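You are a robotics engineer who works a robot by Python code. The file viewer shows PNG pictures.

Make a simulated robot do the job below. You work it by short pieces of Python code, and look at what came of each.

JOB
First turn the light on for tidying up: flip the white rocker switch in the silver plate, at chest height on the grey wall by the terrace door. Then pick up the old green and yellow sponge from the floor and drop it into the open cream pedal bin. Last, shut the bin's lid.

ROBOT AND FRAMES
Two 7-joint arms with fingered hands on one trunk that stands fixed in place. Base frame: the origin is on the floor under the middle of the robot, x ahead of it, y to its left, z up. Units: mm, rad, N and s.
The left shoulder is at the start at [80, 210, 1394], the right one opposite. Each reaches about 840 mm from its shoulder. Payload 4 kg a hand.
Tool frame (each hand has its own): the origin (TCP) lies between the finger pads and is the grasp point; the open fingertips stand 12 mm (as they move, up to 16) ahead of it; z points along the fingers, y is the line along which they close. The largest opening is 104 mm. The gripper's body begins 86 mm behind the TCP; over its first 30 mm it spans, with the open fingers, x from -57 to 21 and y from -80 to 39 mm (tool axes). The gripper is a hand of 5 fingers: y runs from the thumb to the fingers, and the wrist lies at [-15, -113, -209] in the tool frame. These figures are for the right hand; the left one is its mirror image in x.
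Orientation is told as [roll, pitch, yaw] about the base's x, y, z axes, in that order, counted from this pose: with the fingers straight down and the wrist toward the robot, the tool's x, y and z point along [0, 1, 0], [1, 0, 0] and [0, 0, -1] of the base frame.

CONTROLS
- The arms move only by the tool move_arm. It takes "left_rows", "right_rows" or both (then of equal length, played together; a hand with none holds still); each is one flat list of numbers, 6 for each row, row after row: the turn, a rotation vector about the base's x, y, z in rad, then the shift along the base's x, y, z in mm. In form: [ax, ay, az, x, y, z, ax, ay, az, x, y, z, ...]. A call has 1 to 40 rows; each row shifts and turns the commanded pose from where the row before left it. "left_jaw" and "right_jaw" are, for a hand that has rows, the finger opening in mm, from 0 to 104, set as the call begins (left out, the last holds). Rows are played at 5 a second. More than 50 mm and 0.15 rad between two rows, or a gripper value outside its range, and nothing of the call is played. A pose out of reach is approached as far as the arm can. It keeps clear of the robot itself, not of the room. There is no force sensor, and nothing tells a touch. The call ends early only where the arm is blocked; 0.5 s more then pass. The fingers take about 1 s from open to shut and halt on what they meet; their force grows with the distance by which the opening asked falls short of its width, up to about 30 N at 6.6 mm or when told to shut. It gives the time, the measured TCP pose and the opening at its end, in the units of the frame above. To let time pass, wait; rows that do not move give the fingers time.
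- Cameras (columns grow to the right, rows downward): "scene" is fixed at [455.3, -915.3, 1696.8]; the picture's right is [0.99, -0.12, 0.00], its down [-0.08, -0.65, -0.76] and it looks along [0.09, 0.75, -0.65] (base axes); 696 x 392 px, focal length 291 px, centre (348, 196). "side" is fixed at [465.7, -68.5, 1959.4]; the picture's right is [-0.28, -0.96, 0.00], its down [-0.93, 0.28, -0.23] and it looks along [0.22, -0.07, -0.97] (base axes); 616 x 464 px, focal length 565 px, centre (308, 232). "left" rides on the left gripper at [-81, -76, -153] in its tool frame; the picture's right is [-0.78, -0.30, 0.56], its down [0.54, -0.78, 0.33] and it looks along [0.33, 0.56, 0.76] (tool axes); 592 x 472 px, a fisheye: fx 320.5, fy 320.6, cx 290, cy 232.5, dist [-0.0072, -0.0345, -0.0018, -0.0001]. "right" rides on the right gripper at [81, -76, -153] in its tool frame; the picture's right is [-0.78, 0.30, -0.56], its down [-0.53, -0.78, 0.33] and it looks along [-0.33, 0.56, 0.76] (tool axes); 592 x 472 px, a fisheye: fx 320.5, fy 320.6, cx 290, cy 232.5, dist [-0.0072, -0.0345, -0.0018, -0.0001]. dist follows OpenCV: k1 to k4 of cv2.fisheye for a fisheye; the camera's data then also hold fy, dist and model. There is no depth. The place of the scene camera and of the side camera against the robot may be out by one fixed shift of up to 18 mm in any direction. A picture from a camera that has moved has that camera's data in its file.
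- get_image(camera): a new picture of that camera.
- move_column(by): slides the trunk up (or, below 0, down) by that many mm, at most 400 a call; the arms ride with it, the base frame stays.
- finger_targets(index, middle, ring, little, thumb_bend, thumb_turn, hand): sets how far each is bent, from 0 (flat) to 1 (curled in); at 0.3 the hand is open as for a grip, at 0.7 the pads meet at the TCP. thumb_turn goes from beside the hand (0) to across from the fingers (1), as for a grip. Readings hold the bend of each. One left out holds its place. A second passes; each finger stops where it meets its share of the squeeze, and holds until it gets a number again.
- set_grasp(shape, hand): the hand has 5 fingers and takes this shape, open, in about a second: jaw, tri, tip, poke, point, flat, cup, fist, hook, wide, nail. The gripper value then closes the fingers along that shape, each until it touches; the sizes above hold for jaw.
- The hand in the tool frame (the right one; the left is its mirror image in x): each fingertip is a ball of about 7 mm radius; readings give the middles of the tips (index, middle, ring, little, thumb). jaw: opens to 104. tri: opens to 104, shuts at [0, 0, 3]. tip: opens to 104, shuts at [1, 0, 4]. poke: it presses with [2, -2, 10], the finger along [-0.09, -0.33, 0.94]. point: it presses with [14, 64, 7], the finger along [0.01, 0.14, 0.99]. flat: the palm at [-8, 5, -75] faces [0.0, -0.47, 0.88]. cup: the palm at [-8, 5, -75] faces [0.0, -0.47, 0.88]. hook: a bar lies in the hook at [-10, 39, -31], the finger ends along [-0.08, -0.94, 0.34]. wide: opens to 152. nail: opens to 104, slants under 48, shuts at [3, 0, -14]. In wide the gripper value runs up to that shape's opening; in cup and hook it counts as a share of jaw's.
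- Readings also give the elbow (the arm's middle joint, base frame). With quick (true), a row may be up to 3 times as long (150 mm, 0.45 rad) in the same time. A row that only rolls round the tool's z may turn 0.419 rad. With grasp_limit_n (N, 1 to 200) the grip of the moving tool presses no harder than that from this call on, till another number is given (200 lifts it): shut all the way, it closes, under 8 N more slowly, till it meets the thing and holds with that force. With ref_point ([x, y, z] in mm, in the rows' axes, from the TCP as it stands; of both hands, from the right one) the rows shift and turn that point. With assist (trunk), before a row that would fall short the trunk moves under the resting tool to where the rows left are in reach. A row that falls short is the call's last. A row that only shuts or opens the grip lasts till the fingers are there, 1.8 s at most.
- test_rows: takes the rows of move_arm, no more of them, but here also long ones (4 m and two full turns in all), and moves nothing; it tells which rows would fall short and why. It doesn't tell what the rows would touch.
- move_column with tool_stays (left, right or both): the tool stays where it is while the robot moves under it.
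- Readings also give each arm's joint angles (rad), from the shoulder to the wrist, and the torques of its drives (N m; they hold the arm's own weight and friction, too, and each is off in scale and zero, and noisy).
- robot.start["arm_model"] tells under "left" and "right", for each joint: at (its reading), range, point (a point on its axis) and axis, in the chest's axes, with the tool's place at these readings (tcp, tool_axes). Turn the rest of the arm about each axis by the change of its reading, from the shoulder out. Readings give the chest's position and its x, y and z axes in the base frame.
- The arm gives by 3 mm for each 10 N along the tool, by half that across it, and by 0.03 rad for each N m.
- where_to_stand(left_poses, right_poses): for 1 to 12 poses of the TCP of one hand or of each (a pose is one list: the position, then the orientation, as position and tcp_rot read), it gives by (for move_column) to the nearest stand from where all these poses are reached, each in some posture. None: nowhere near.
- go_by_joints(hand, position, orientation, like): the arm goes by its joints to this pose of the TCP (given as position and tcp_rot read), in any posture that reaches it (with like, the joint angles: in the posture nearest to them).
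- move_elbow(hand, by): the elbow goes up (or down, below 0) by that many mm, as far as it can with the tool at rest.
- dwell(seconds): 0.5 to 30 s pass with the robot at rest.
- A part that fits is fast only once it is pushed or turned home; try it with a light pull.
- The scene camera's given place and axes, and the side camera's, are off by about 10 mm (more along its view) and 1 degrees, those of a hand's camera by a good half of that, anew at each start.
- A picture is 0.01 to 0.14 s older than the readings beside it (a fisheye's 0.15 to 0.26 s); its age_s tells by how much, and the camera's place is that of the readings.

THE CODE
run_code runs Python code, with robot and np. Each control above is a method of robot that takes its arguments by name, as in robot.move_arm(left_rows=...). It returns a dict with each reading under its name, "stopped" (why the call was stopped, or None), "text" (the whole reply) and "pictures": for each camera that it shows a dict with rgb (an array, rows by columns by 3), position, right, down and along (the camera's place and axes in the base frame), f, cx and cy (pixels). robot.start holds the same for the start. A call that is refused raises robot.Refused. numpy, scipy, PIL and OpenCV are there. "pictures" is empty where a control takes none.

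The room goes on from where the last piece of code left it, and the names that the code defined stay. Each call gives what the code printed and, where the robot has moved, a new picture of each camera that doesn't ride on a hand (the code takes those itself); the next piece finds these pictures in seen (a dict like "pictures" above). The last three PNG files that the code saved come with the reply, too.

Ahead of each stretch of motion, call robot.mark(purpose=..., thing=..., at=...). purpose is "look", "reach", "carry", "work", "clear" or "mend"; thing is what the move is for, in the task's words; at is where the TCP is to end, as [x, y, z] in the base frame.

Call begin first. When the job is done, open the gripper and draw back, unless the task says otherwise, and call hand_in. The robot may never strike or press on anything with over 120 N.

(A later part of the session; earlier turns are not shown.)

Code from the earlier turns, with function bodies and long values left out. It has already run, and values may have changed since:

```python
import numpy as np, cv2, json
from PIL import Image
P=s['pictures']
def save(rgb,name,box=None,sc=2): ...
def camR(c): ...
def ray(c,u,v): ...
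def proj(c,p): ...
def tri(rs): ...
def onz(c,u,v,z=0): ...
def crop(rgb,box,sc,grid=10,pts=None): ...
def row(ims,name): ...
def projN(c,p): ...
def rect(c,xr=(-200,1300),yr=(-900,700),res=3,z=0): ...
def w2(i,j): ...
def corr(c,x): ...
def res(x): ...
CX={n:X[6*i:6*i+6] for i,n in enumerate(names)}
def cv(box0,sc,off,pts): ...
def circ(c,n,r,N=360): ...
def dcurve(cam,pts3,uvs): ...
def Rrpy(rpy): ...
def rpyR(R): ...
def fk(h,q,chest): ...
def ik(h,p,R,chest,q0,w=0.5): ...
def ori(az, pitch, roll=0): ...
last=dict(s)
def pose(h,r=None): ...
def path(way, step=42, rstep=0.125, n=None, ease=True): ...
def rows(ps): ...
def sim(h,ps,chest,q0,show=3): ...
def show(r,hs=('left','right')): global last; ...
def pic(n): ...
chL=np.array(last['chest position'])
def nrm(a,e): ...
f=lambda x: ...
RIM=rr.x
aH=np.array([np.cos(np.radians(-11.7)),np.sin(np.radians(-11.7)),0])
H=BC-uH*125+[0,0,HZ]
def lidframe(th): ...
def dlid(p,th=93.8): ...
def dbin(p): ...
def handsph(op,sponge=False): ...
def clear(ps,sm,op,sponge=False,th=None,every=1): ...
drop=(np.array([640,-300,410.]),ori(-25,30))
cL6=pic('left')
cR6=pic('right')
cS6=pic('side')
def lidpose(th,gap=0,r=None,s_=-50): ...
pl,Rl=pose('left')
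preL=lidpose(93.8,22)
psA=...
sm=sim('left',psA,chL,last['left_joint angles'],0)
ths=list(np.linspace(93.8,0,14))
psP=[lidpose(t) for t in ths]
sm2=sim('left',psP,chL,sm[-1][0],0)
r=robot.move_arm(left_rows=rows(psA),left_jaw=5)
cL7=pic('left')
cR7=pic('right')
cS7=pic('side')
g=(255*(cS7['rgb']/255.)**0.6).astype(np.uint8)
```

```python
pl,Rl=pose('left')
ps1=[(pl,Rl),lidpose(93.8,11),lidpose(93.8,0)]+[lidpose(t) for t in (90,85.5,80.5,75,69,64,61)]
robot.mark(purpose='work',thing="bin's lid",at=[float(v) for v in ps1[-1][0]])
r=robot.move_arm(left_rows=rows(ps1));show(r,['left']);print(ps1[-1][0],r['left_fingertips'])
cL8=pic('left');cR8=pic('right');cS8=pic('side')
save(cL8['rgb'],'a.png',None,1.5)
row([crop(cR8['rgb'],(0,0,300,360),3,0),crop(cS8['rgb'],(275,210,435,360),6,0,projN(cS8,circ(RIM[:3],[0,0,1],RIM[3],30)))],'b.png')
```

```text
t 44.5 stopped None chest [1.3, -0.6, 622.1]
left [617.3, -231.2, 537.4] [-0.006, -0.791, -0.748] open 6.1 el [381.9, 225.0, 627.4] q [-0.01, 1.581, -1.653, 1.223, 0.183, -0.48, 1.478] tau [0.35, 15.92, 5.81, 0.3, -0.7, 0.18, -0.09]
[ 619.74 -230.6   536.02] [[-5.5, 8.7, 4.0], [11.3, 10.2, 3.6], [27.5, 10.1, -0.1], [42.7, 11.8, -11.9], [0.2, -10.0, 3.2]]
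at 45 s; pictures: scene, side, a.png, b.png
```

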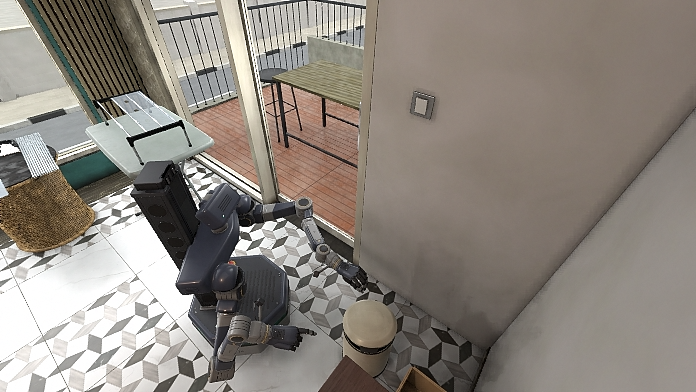

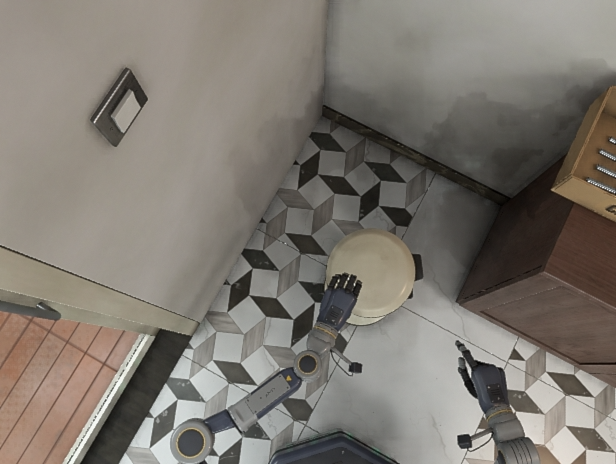

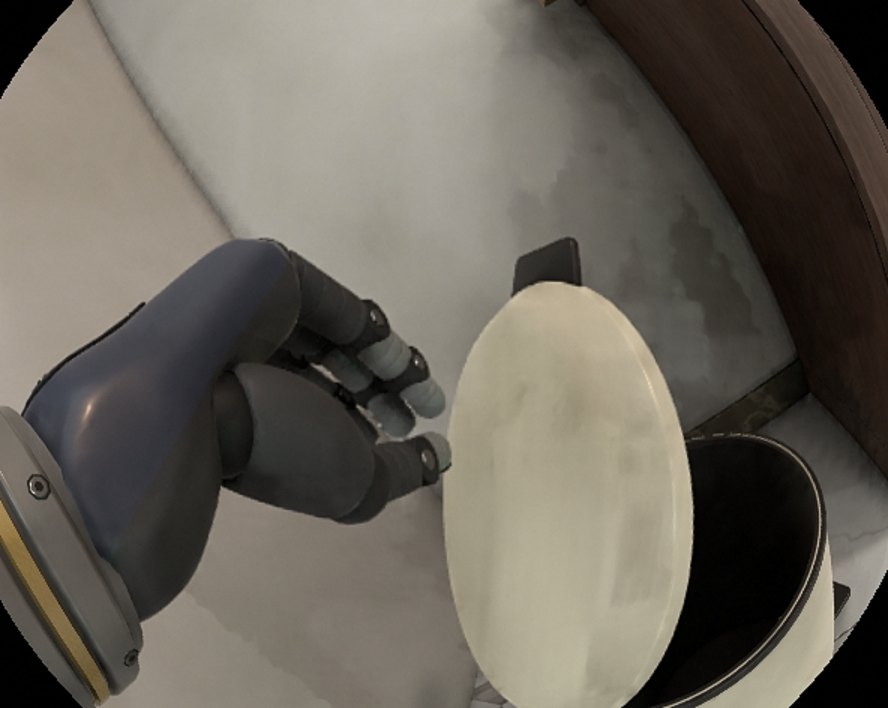

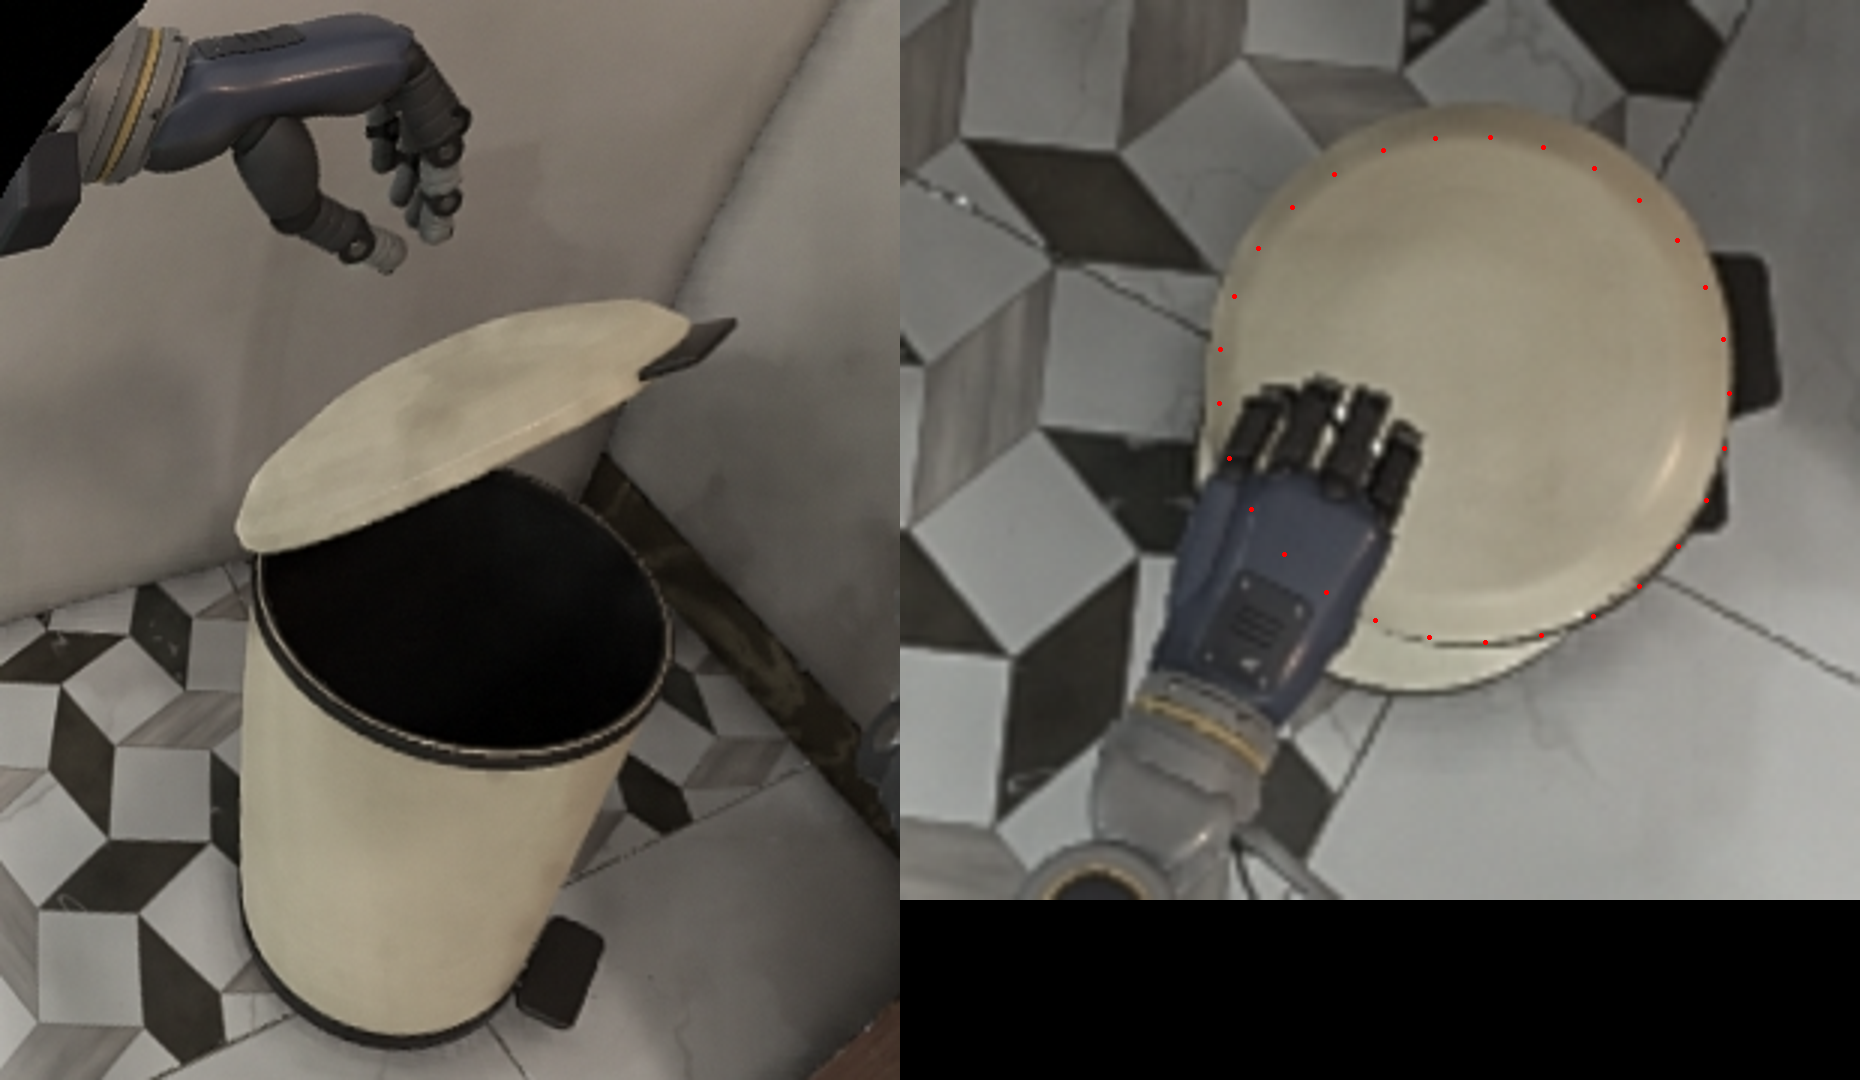

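```python
g=robot.get_image(camera='right');print(g.get('t'));cR9=corr(g['pictures']['right'],CX['right'])
cL9=pic('left');cS9=pic('side');cC9=pic('scene')
row([crop(cR9['rgb'],(50,110,260,360),4,0),crop(cC9['rgb'],(325,280,415,385),8,0)],'a.png')
save(cL9['rgb'],'b.png',None,1.5)
```

```text
None
at 45 s; pictures: a.png, b.png
```

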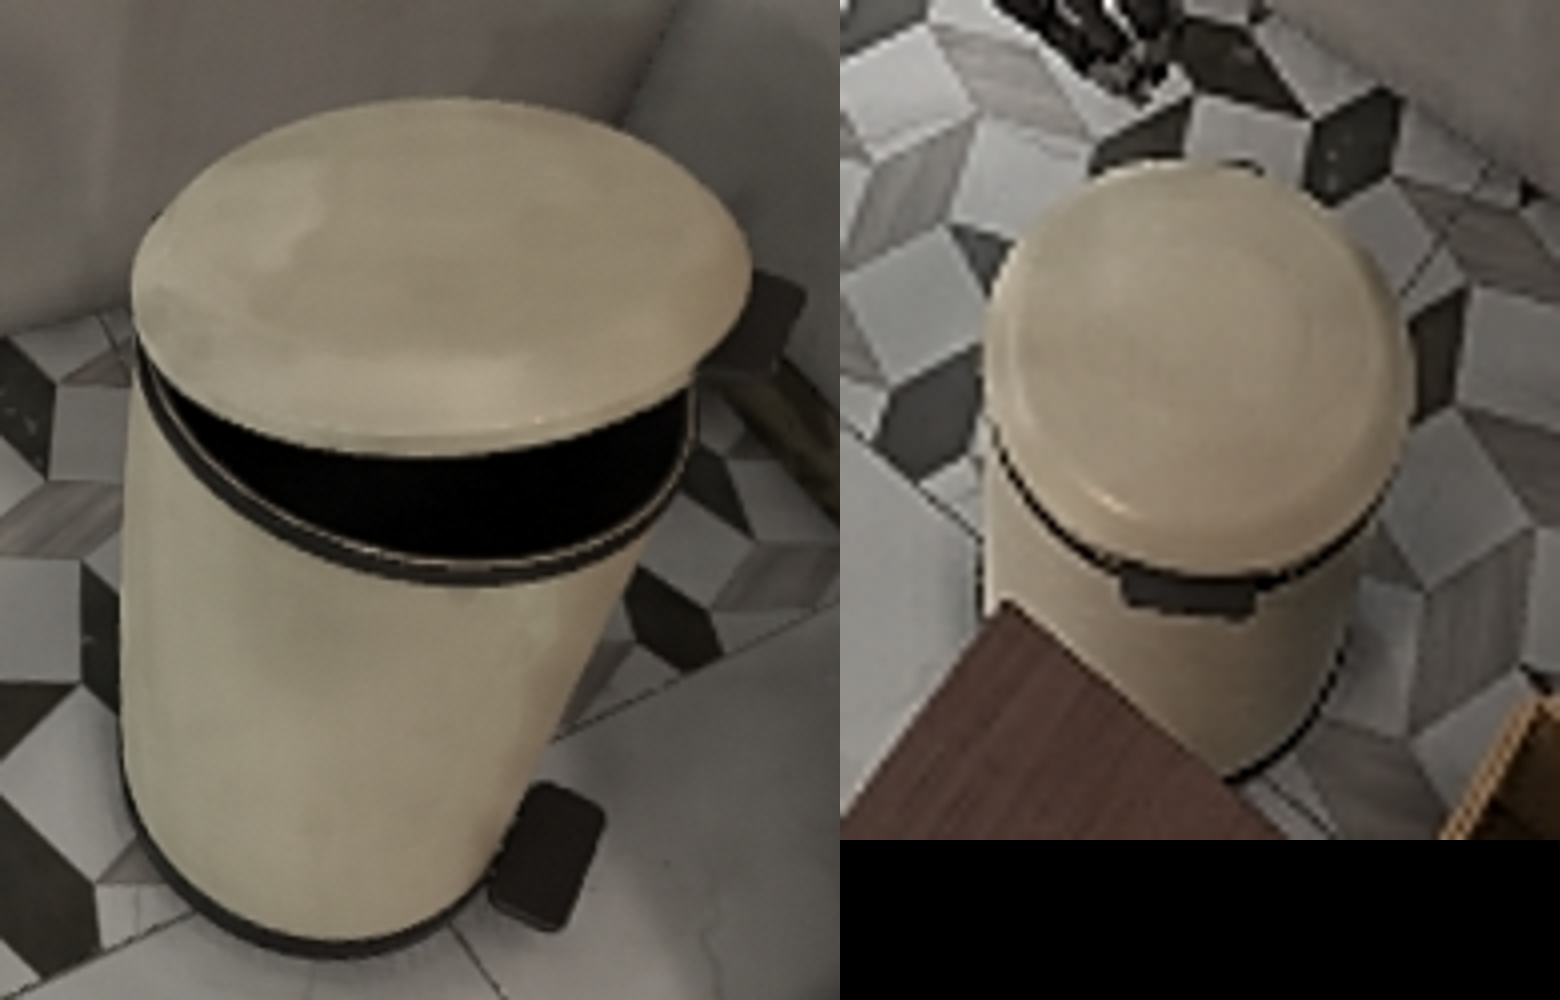

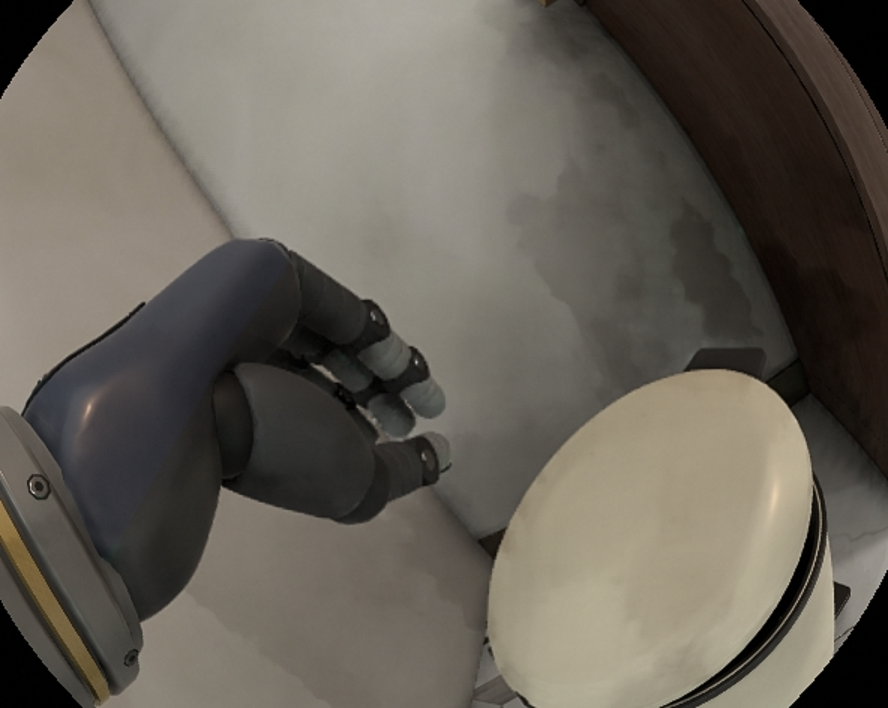

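```python
cS9=pic('side');cC9=pic('scene');cL9=pic('left');cR9=pic('right')
row([crop(cR9['rgb'],(50,110,260,360),4,0),crop(cC9['rgb'],(325,280,415,385),8,0)],'a.png')
save(cL9['rgb'],'b.png',None,1.5)
```

```text
at 45 s; pictures: a.png, b.png
```

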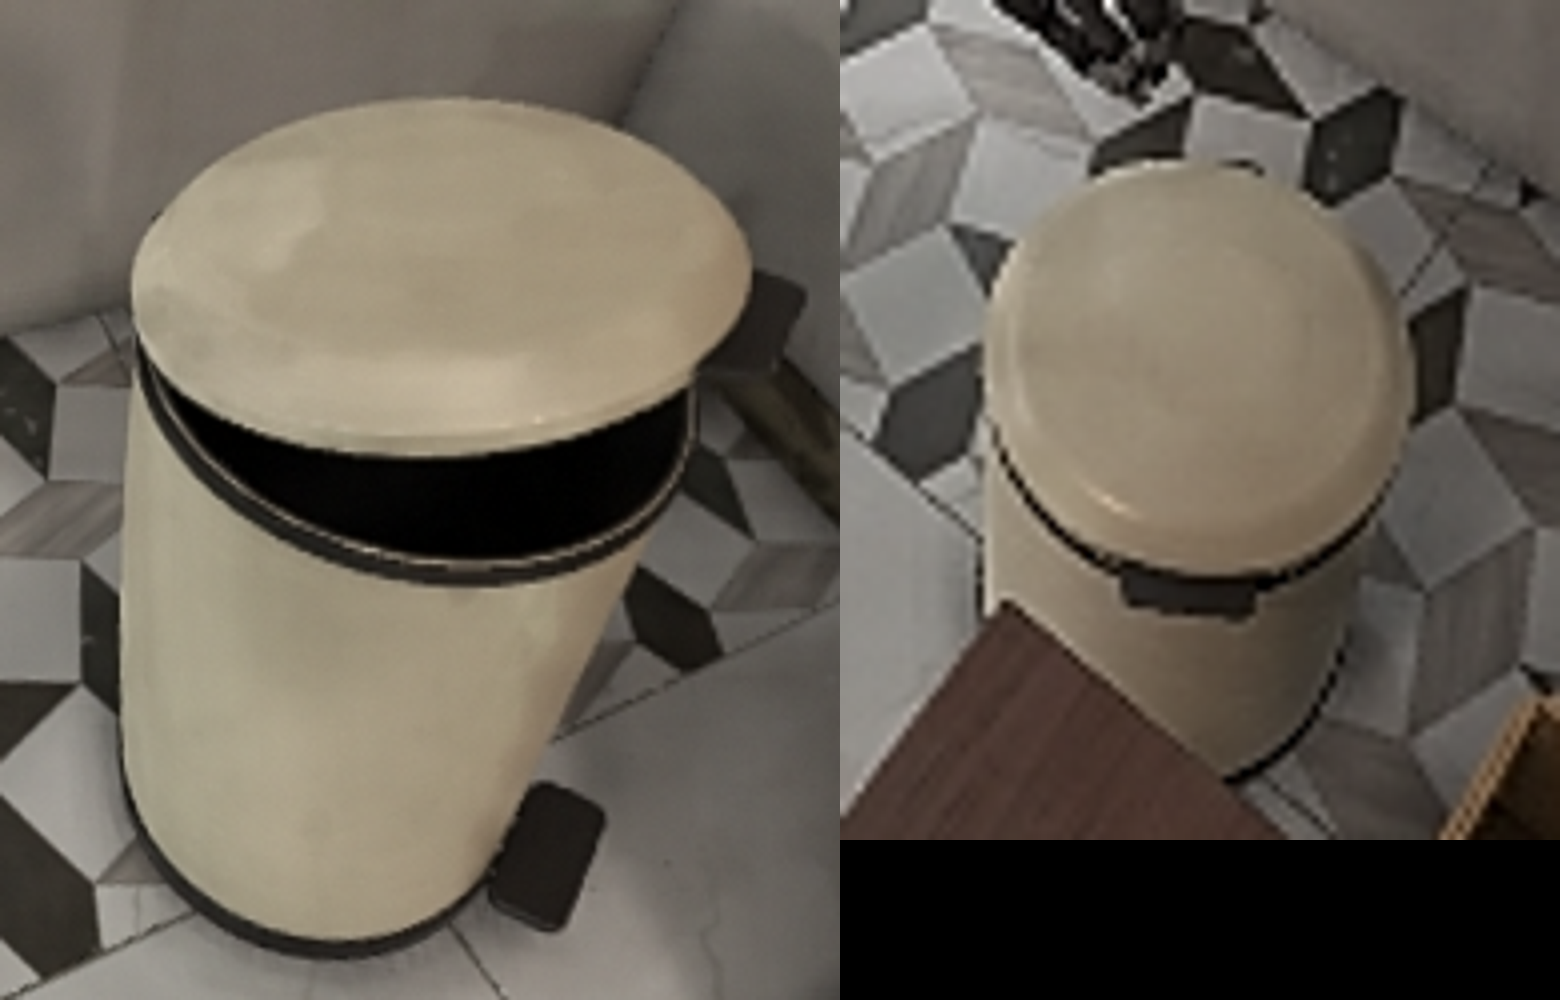

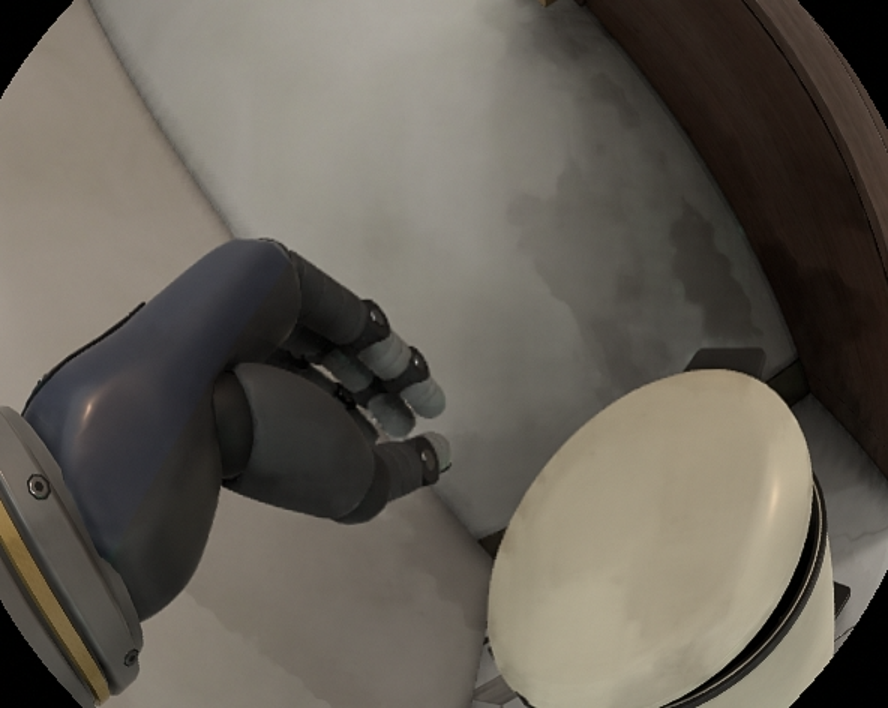

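```python
r=robot.dwell(seconds=0.5);show(r,['left'])
cS9=pic('side');cC9=pic('scene');cL9=pic('left');cR9=pic('right')
row([crop(cR9['rgb'],(50,110,260,360),4,0),crop(cC9['rgb'],(325,280,415,385),8,0)],'a.png')
save(cL9['rgb'],'b.png',None,1.5)
```

```text
t 45.6 stopped None chest [1.3, -0.6, 622.1]
left [617.3, -230.9, 537.6] [-0.008, -0.793, -0.752] open 6.1 el [381.9, 225.0, 627.4] q [-0.009, 1.581, -1.651, 1.225, 0.183, -0.478, 1.478] tau [-0.1, 15.59, 5.87, -0.05, -0.6, 0.1, -0.03]
at 46 s; pictures: scene, side, a.png, b.png
```

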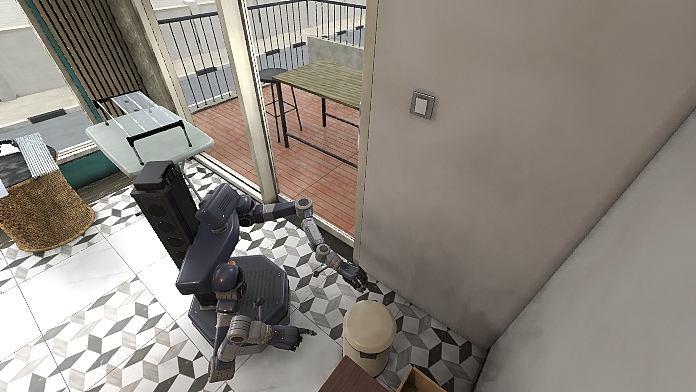

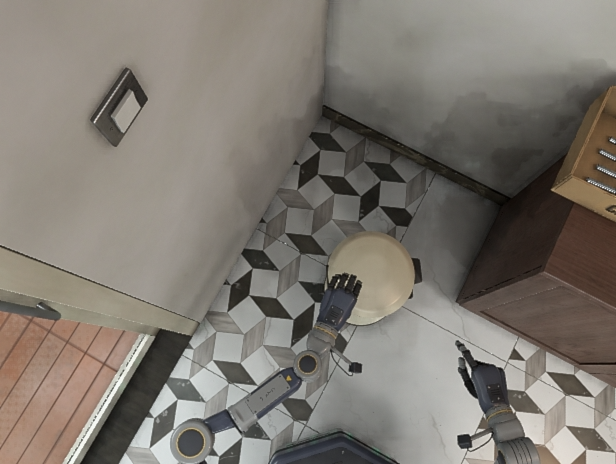

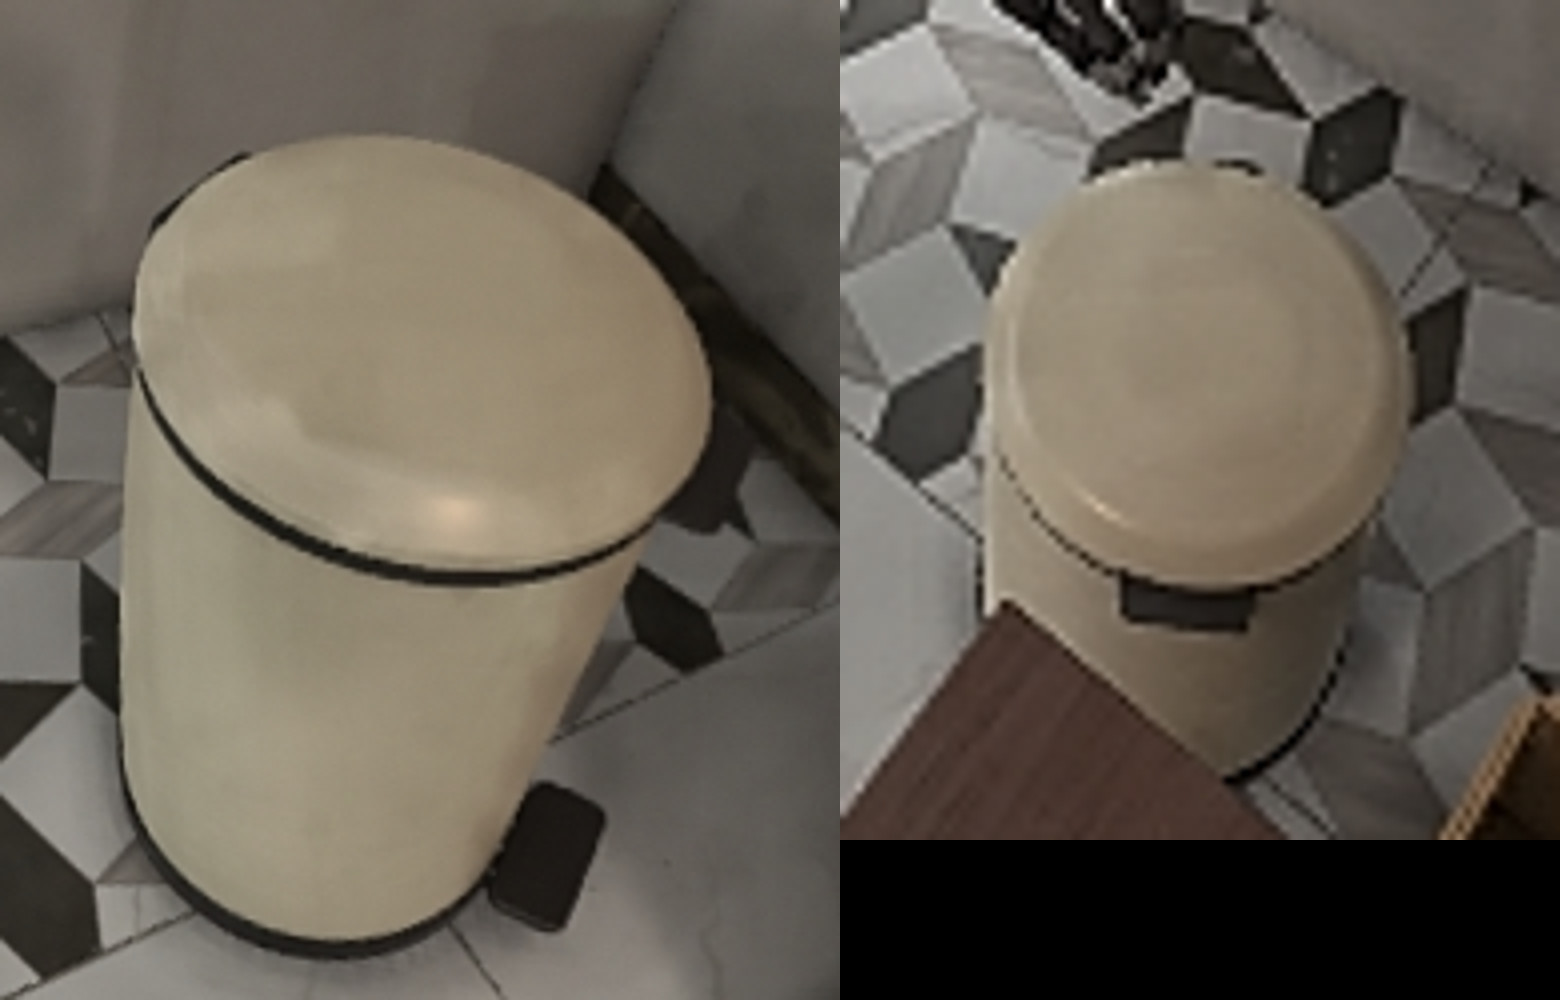

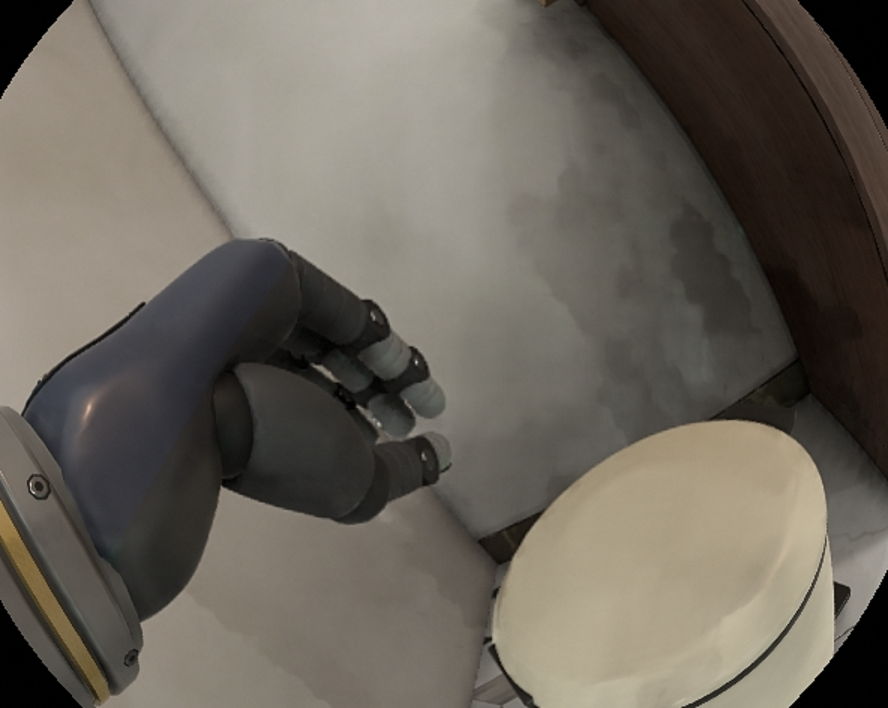

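```python
pl,Rl=pose('left')
end=(np.array([505,-90,610.]),ori(-34,38))
robot.mark(purpose='clear',thing="bin's lid",at=[float(v) for v in end[0]])
r=robot.move_arm(left_rows=rows(path([(pl,Rl),end])),left_jaw=104);show(r,['left'])
r=robot.set_grasp(shape='jaw',hand='right');show(r)
cS=pic('side');cRf=pic('right')
row([Image.fromarray(P['side']['rgb']).resize((924,696)),Image.fromarray(cS['rgb']).resize((924,696))],'a.png')
row([crop(P['side']['rgb'],(75,55,175,155),5,0),crop(cS['rgb'],(75,55,175,155),5,0),crop(cRf['rgb'],(50,110,260,360),2,0)],'b.png')
```

```text
t 47.3 stopped None chest [0.2, -0.5, 626.7]
left [507.9, -87.4, 613.1] [0.008, -0.663, -0.599] open 96.4 el [331.6, 348.0, 721.7] q [0.429, 1.895, -1.464, 1.913, 0.658, -0.93, 1.381] tau [-0.04, 10.97, 5.68, -2.11, -1.0, 0.33, -0.11]
t 48.3 stopped None chest [0.3, -0.5, 626.7]
left [508.3, -87.7, 613.3] [0.007, -0.662, -0.597] open 96.4 el [331.9, 345.9, 724.0] q [0.428, 1.897, -1.464, 1.911, 0.661, -0.929, 1.379] tau [0.04, 10.44, 5.0, -1.7, -1.15, 0.3, 0.0]
right [351.5, -417.6, 558.6] [0.187, -0.361, -0.239] open 94.5 el [38.2, -440.4, 439.2] q [1.702, 0.946, -0.545, 2.161, 1.323, -1.672, 0.209] tau [1.25, 9.11, 3.15, 0.78, -0.03, 1.29, -0.05]
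at 49 s; pictures: scene, side, a.png, b.png
```

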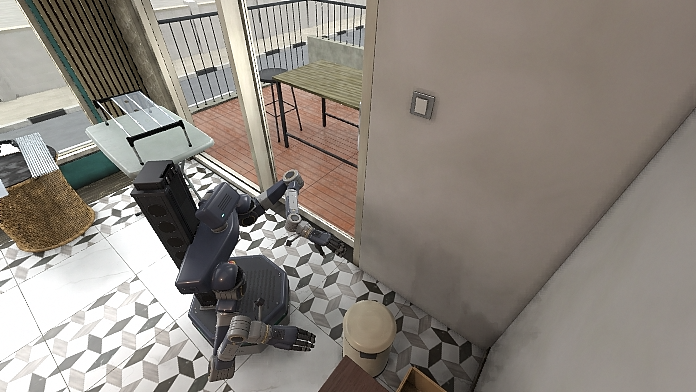

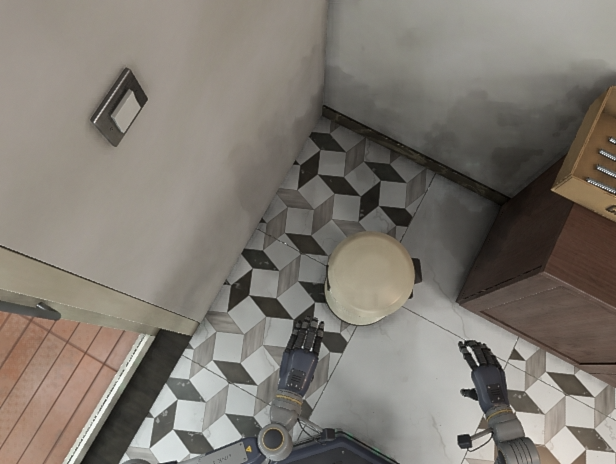

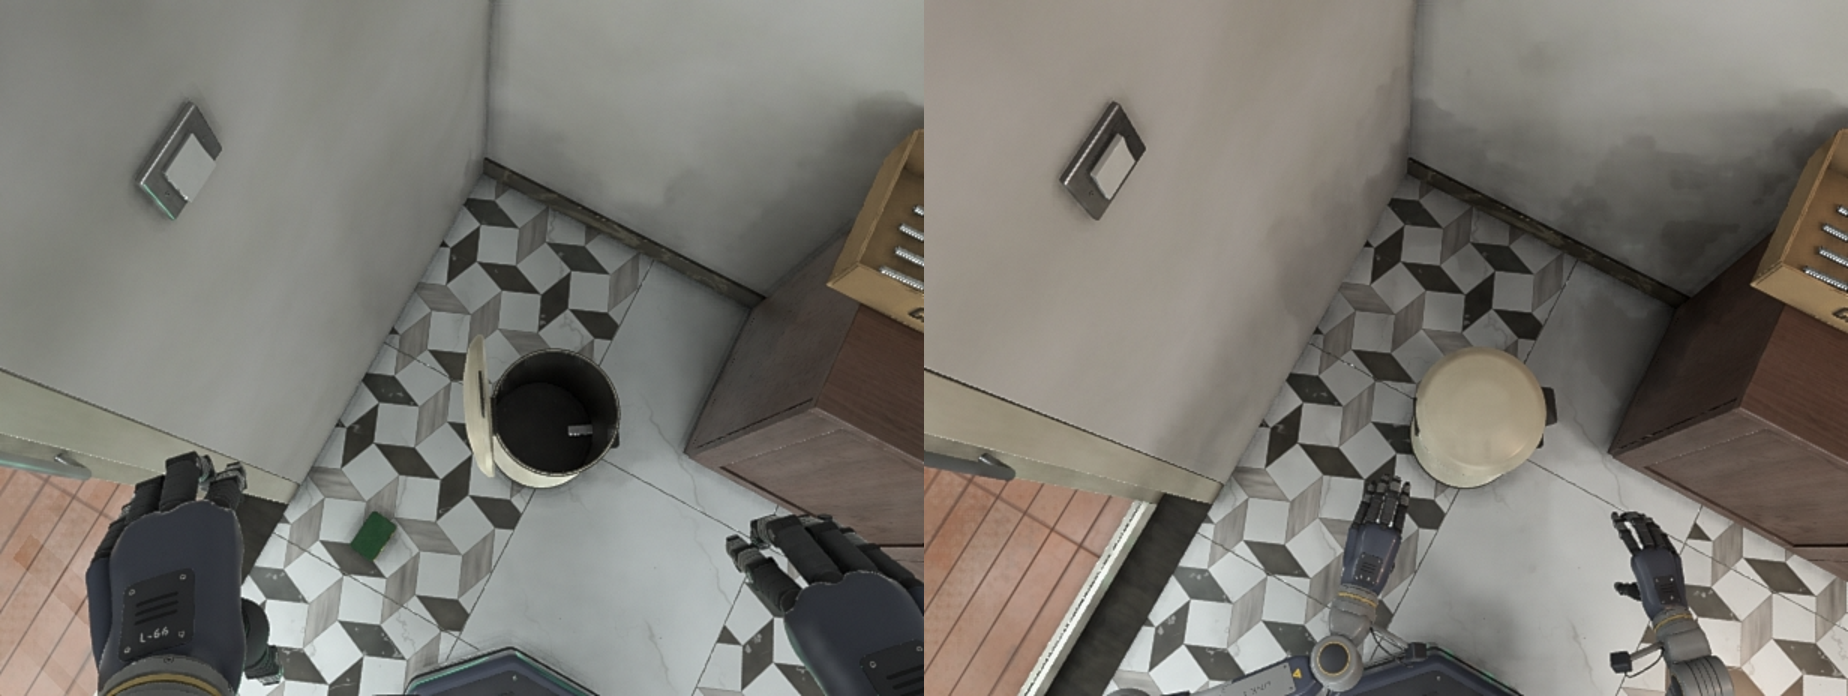

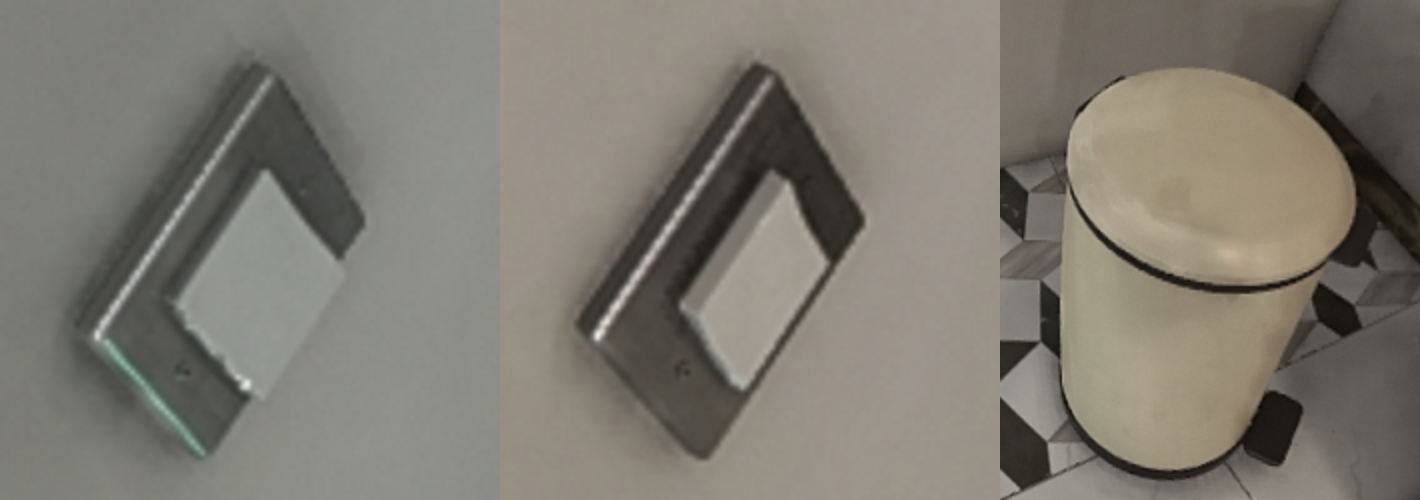

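Request:
hand_in()

```text
Handed in.
```

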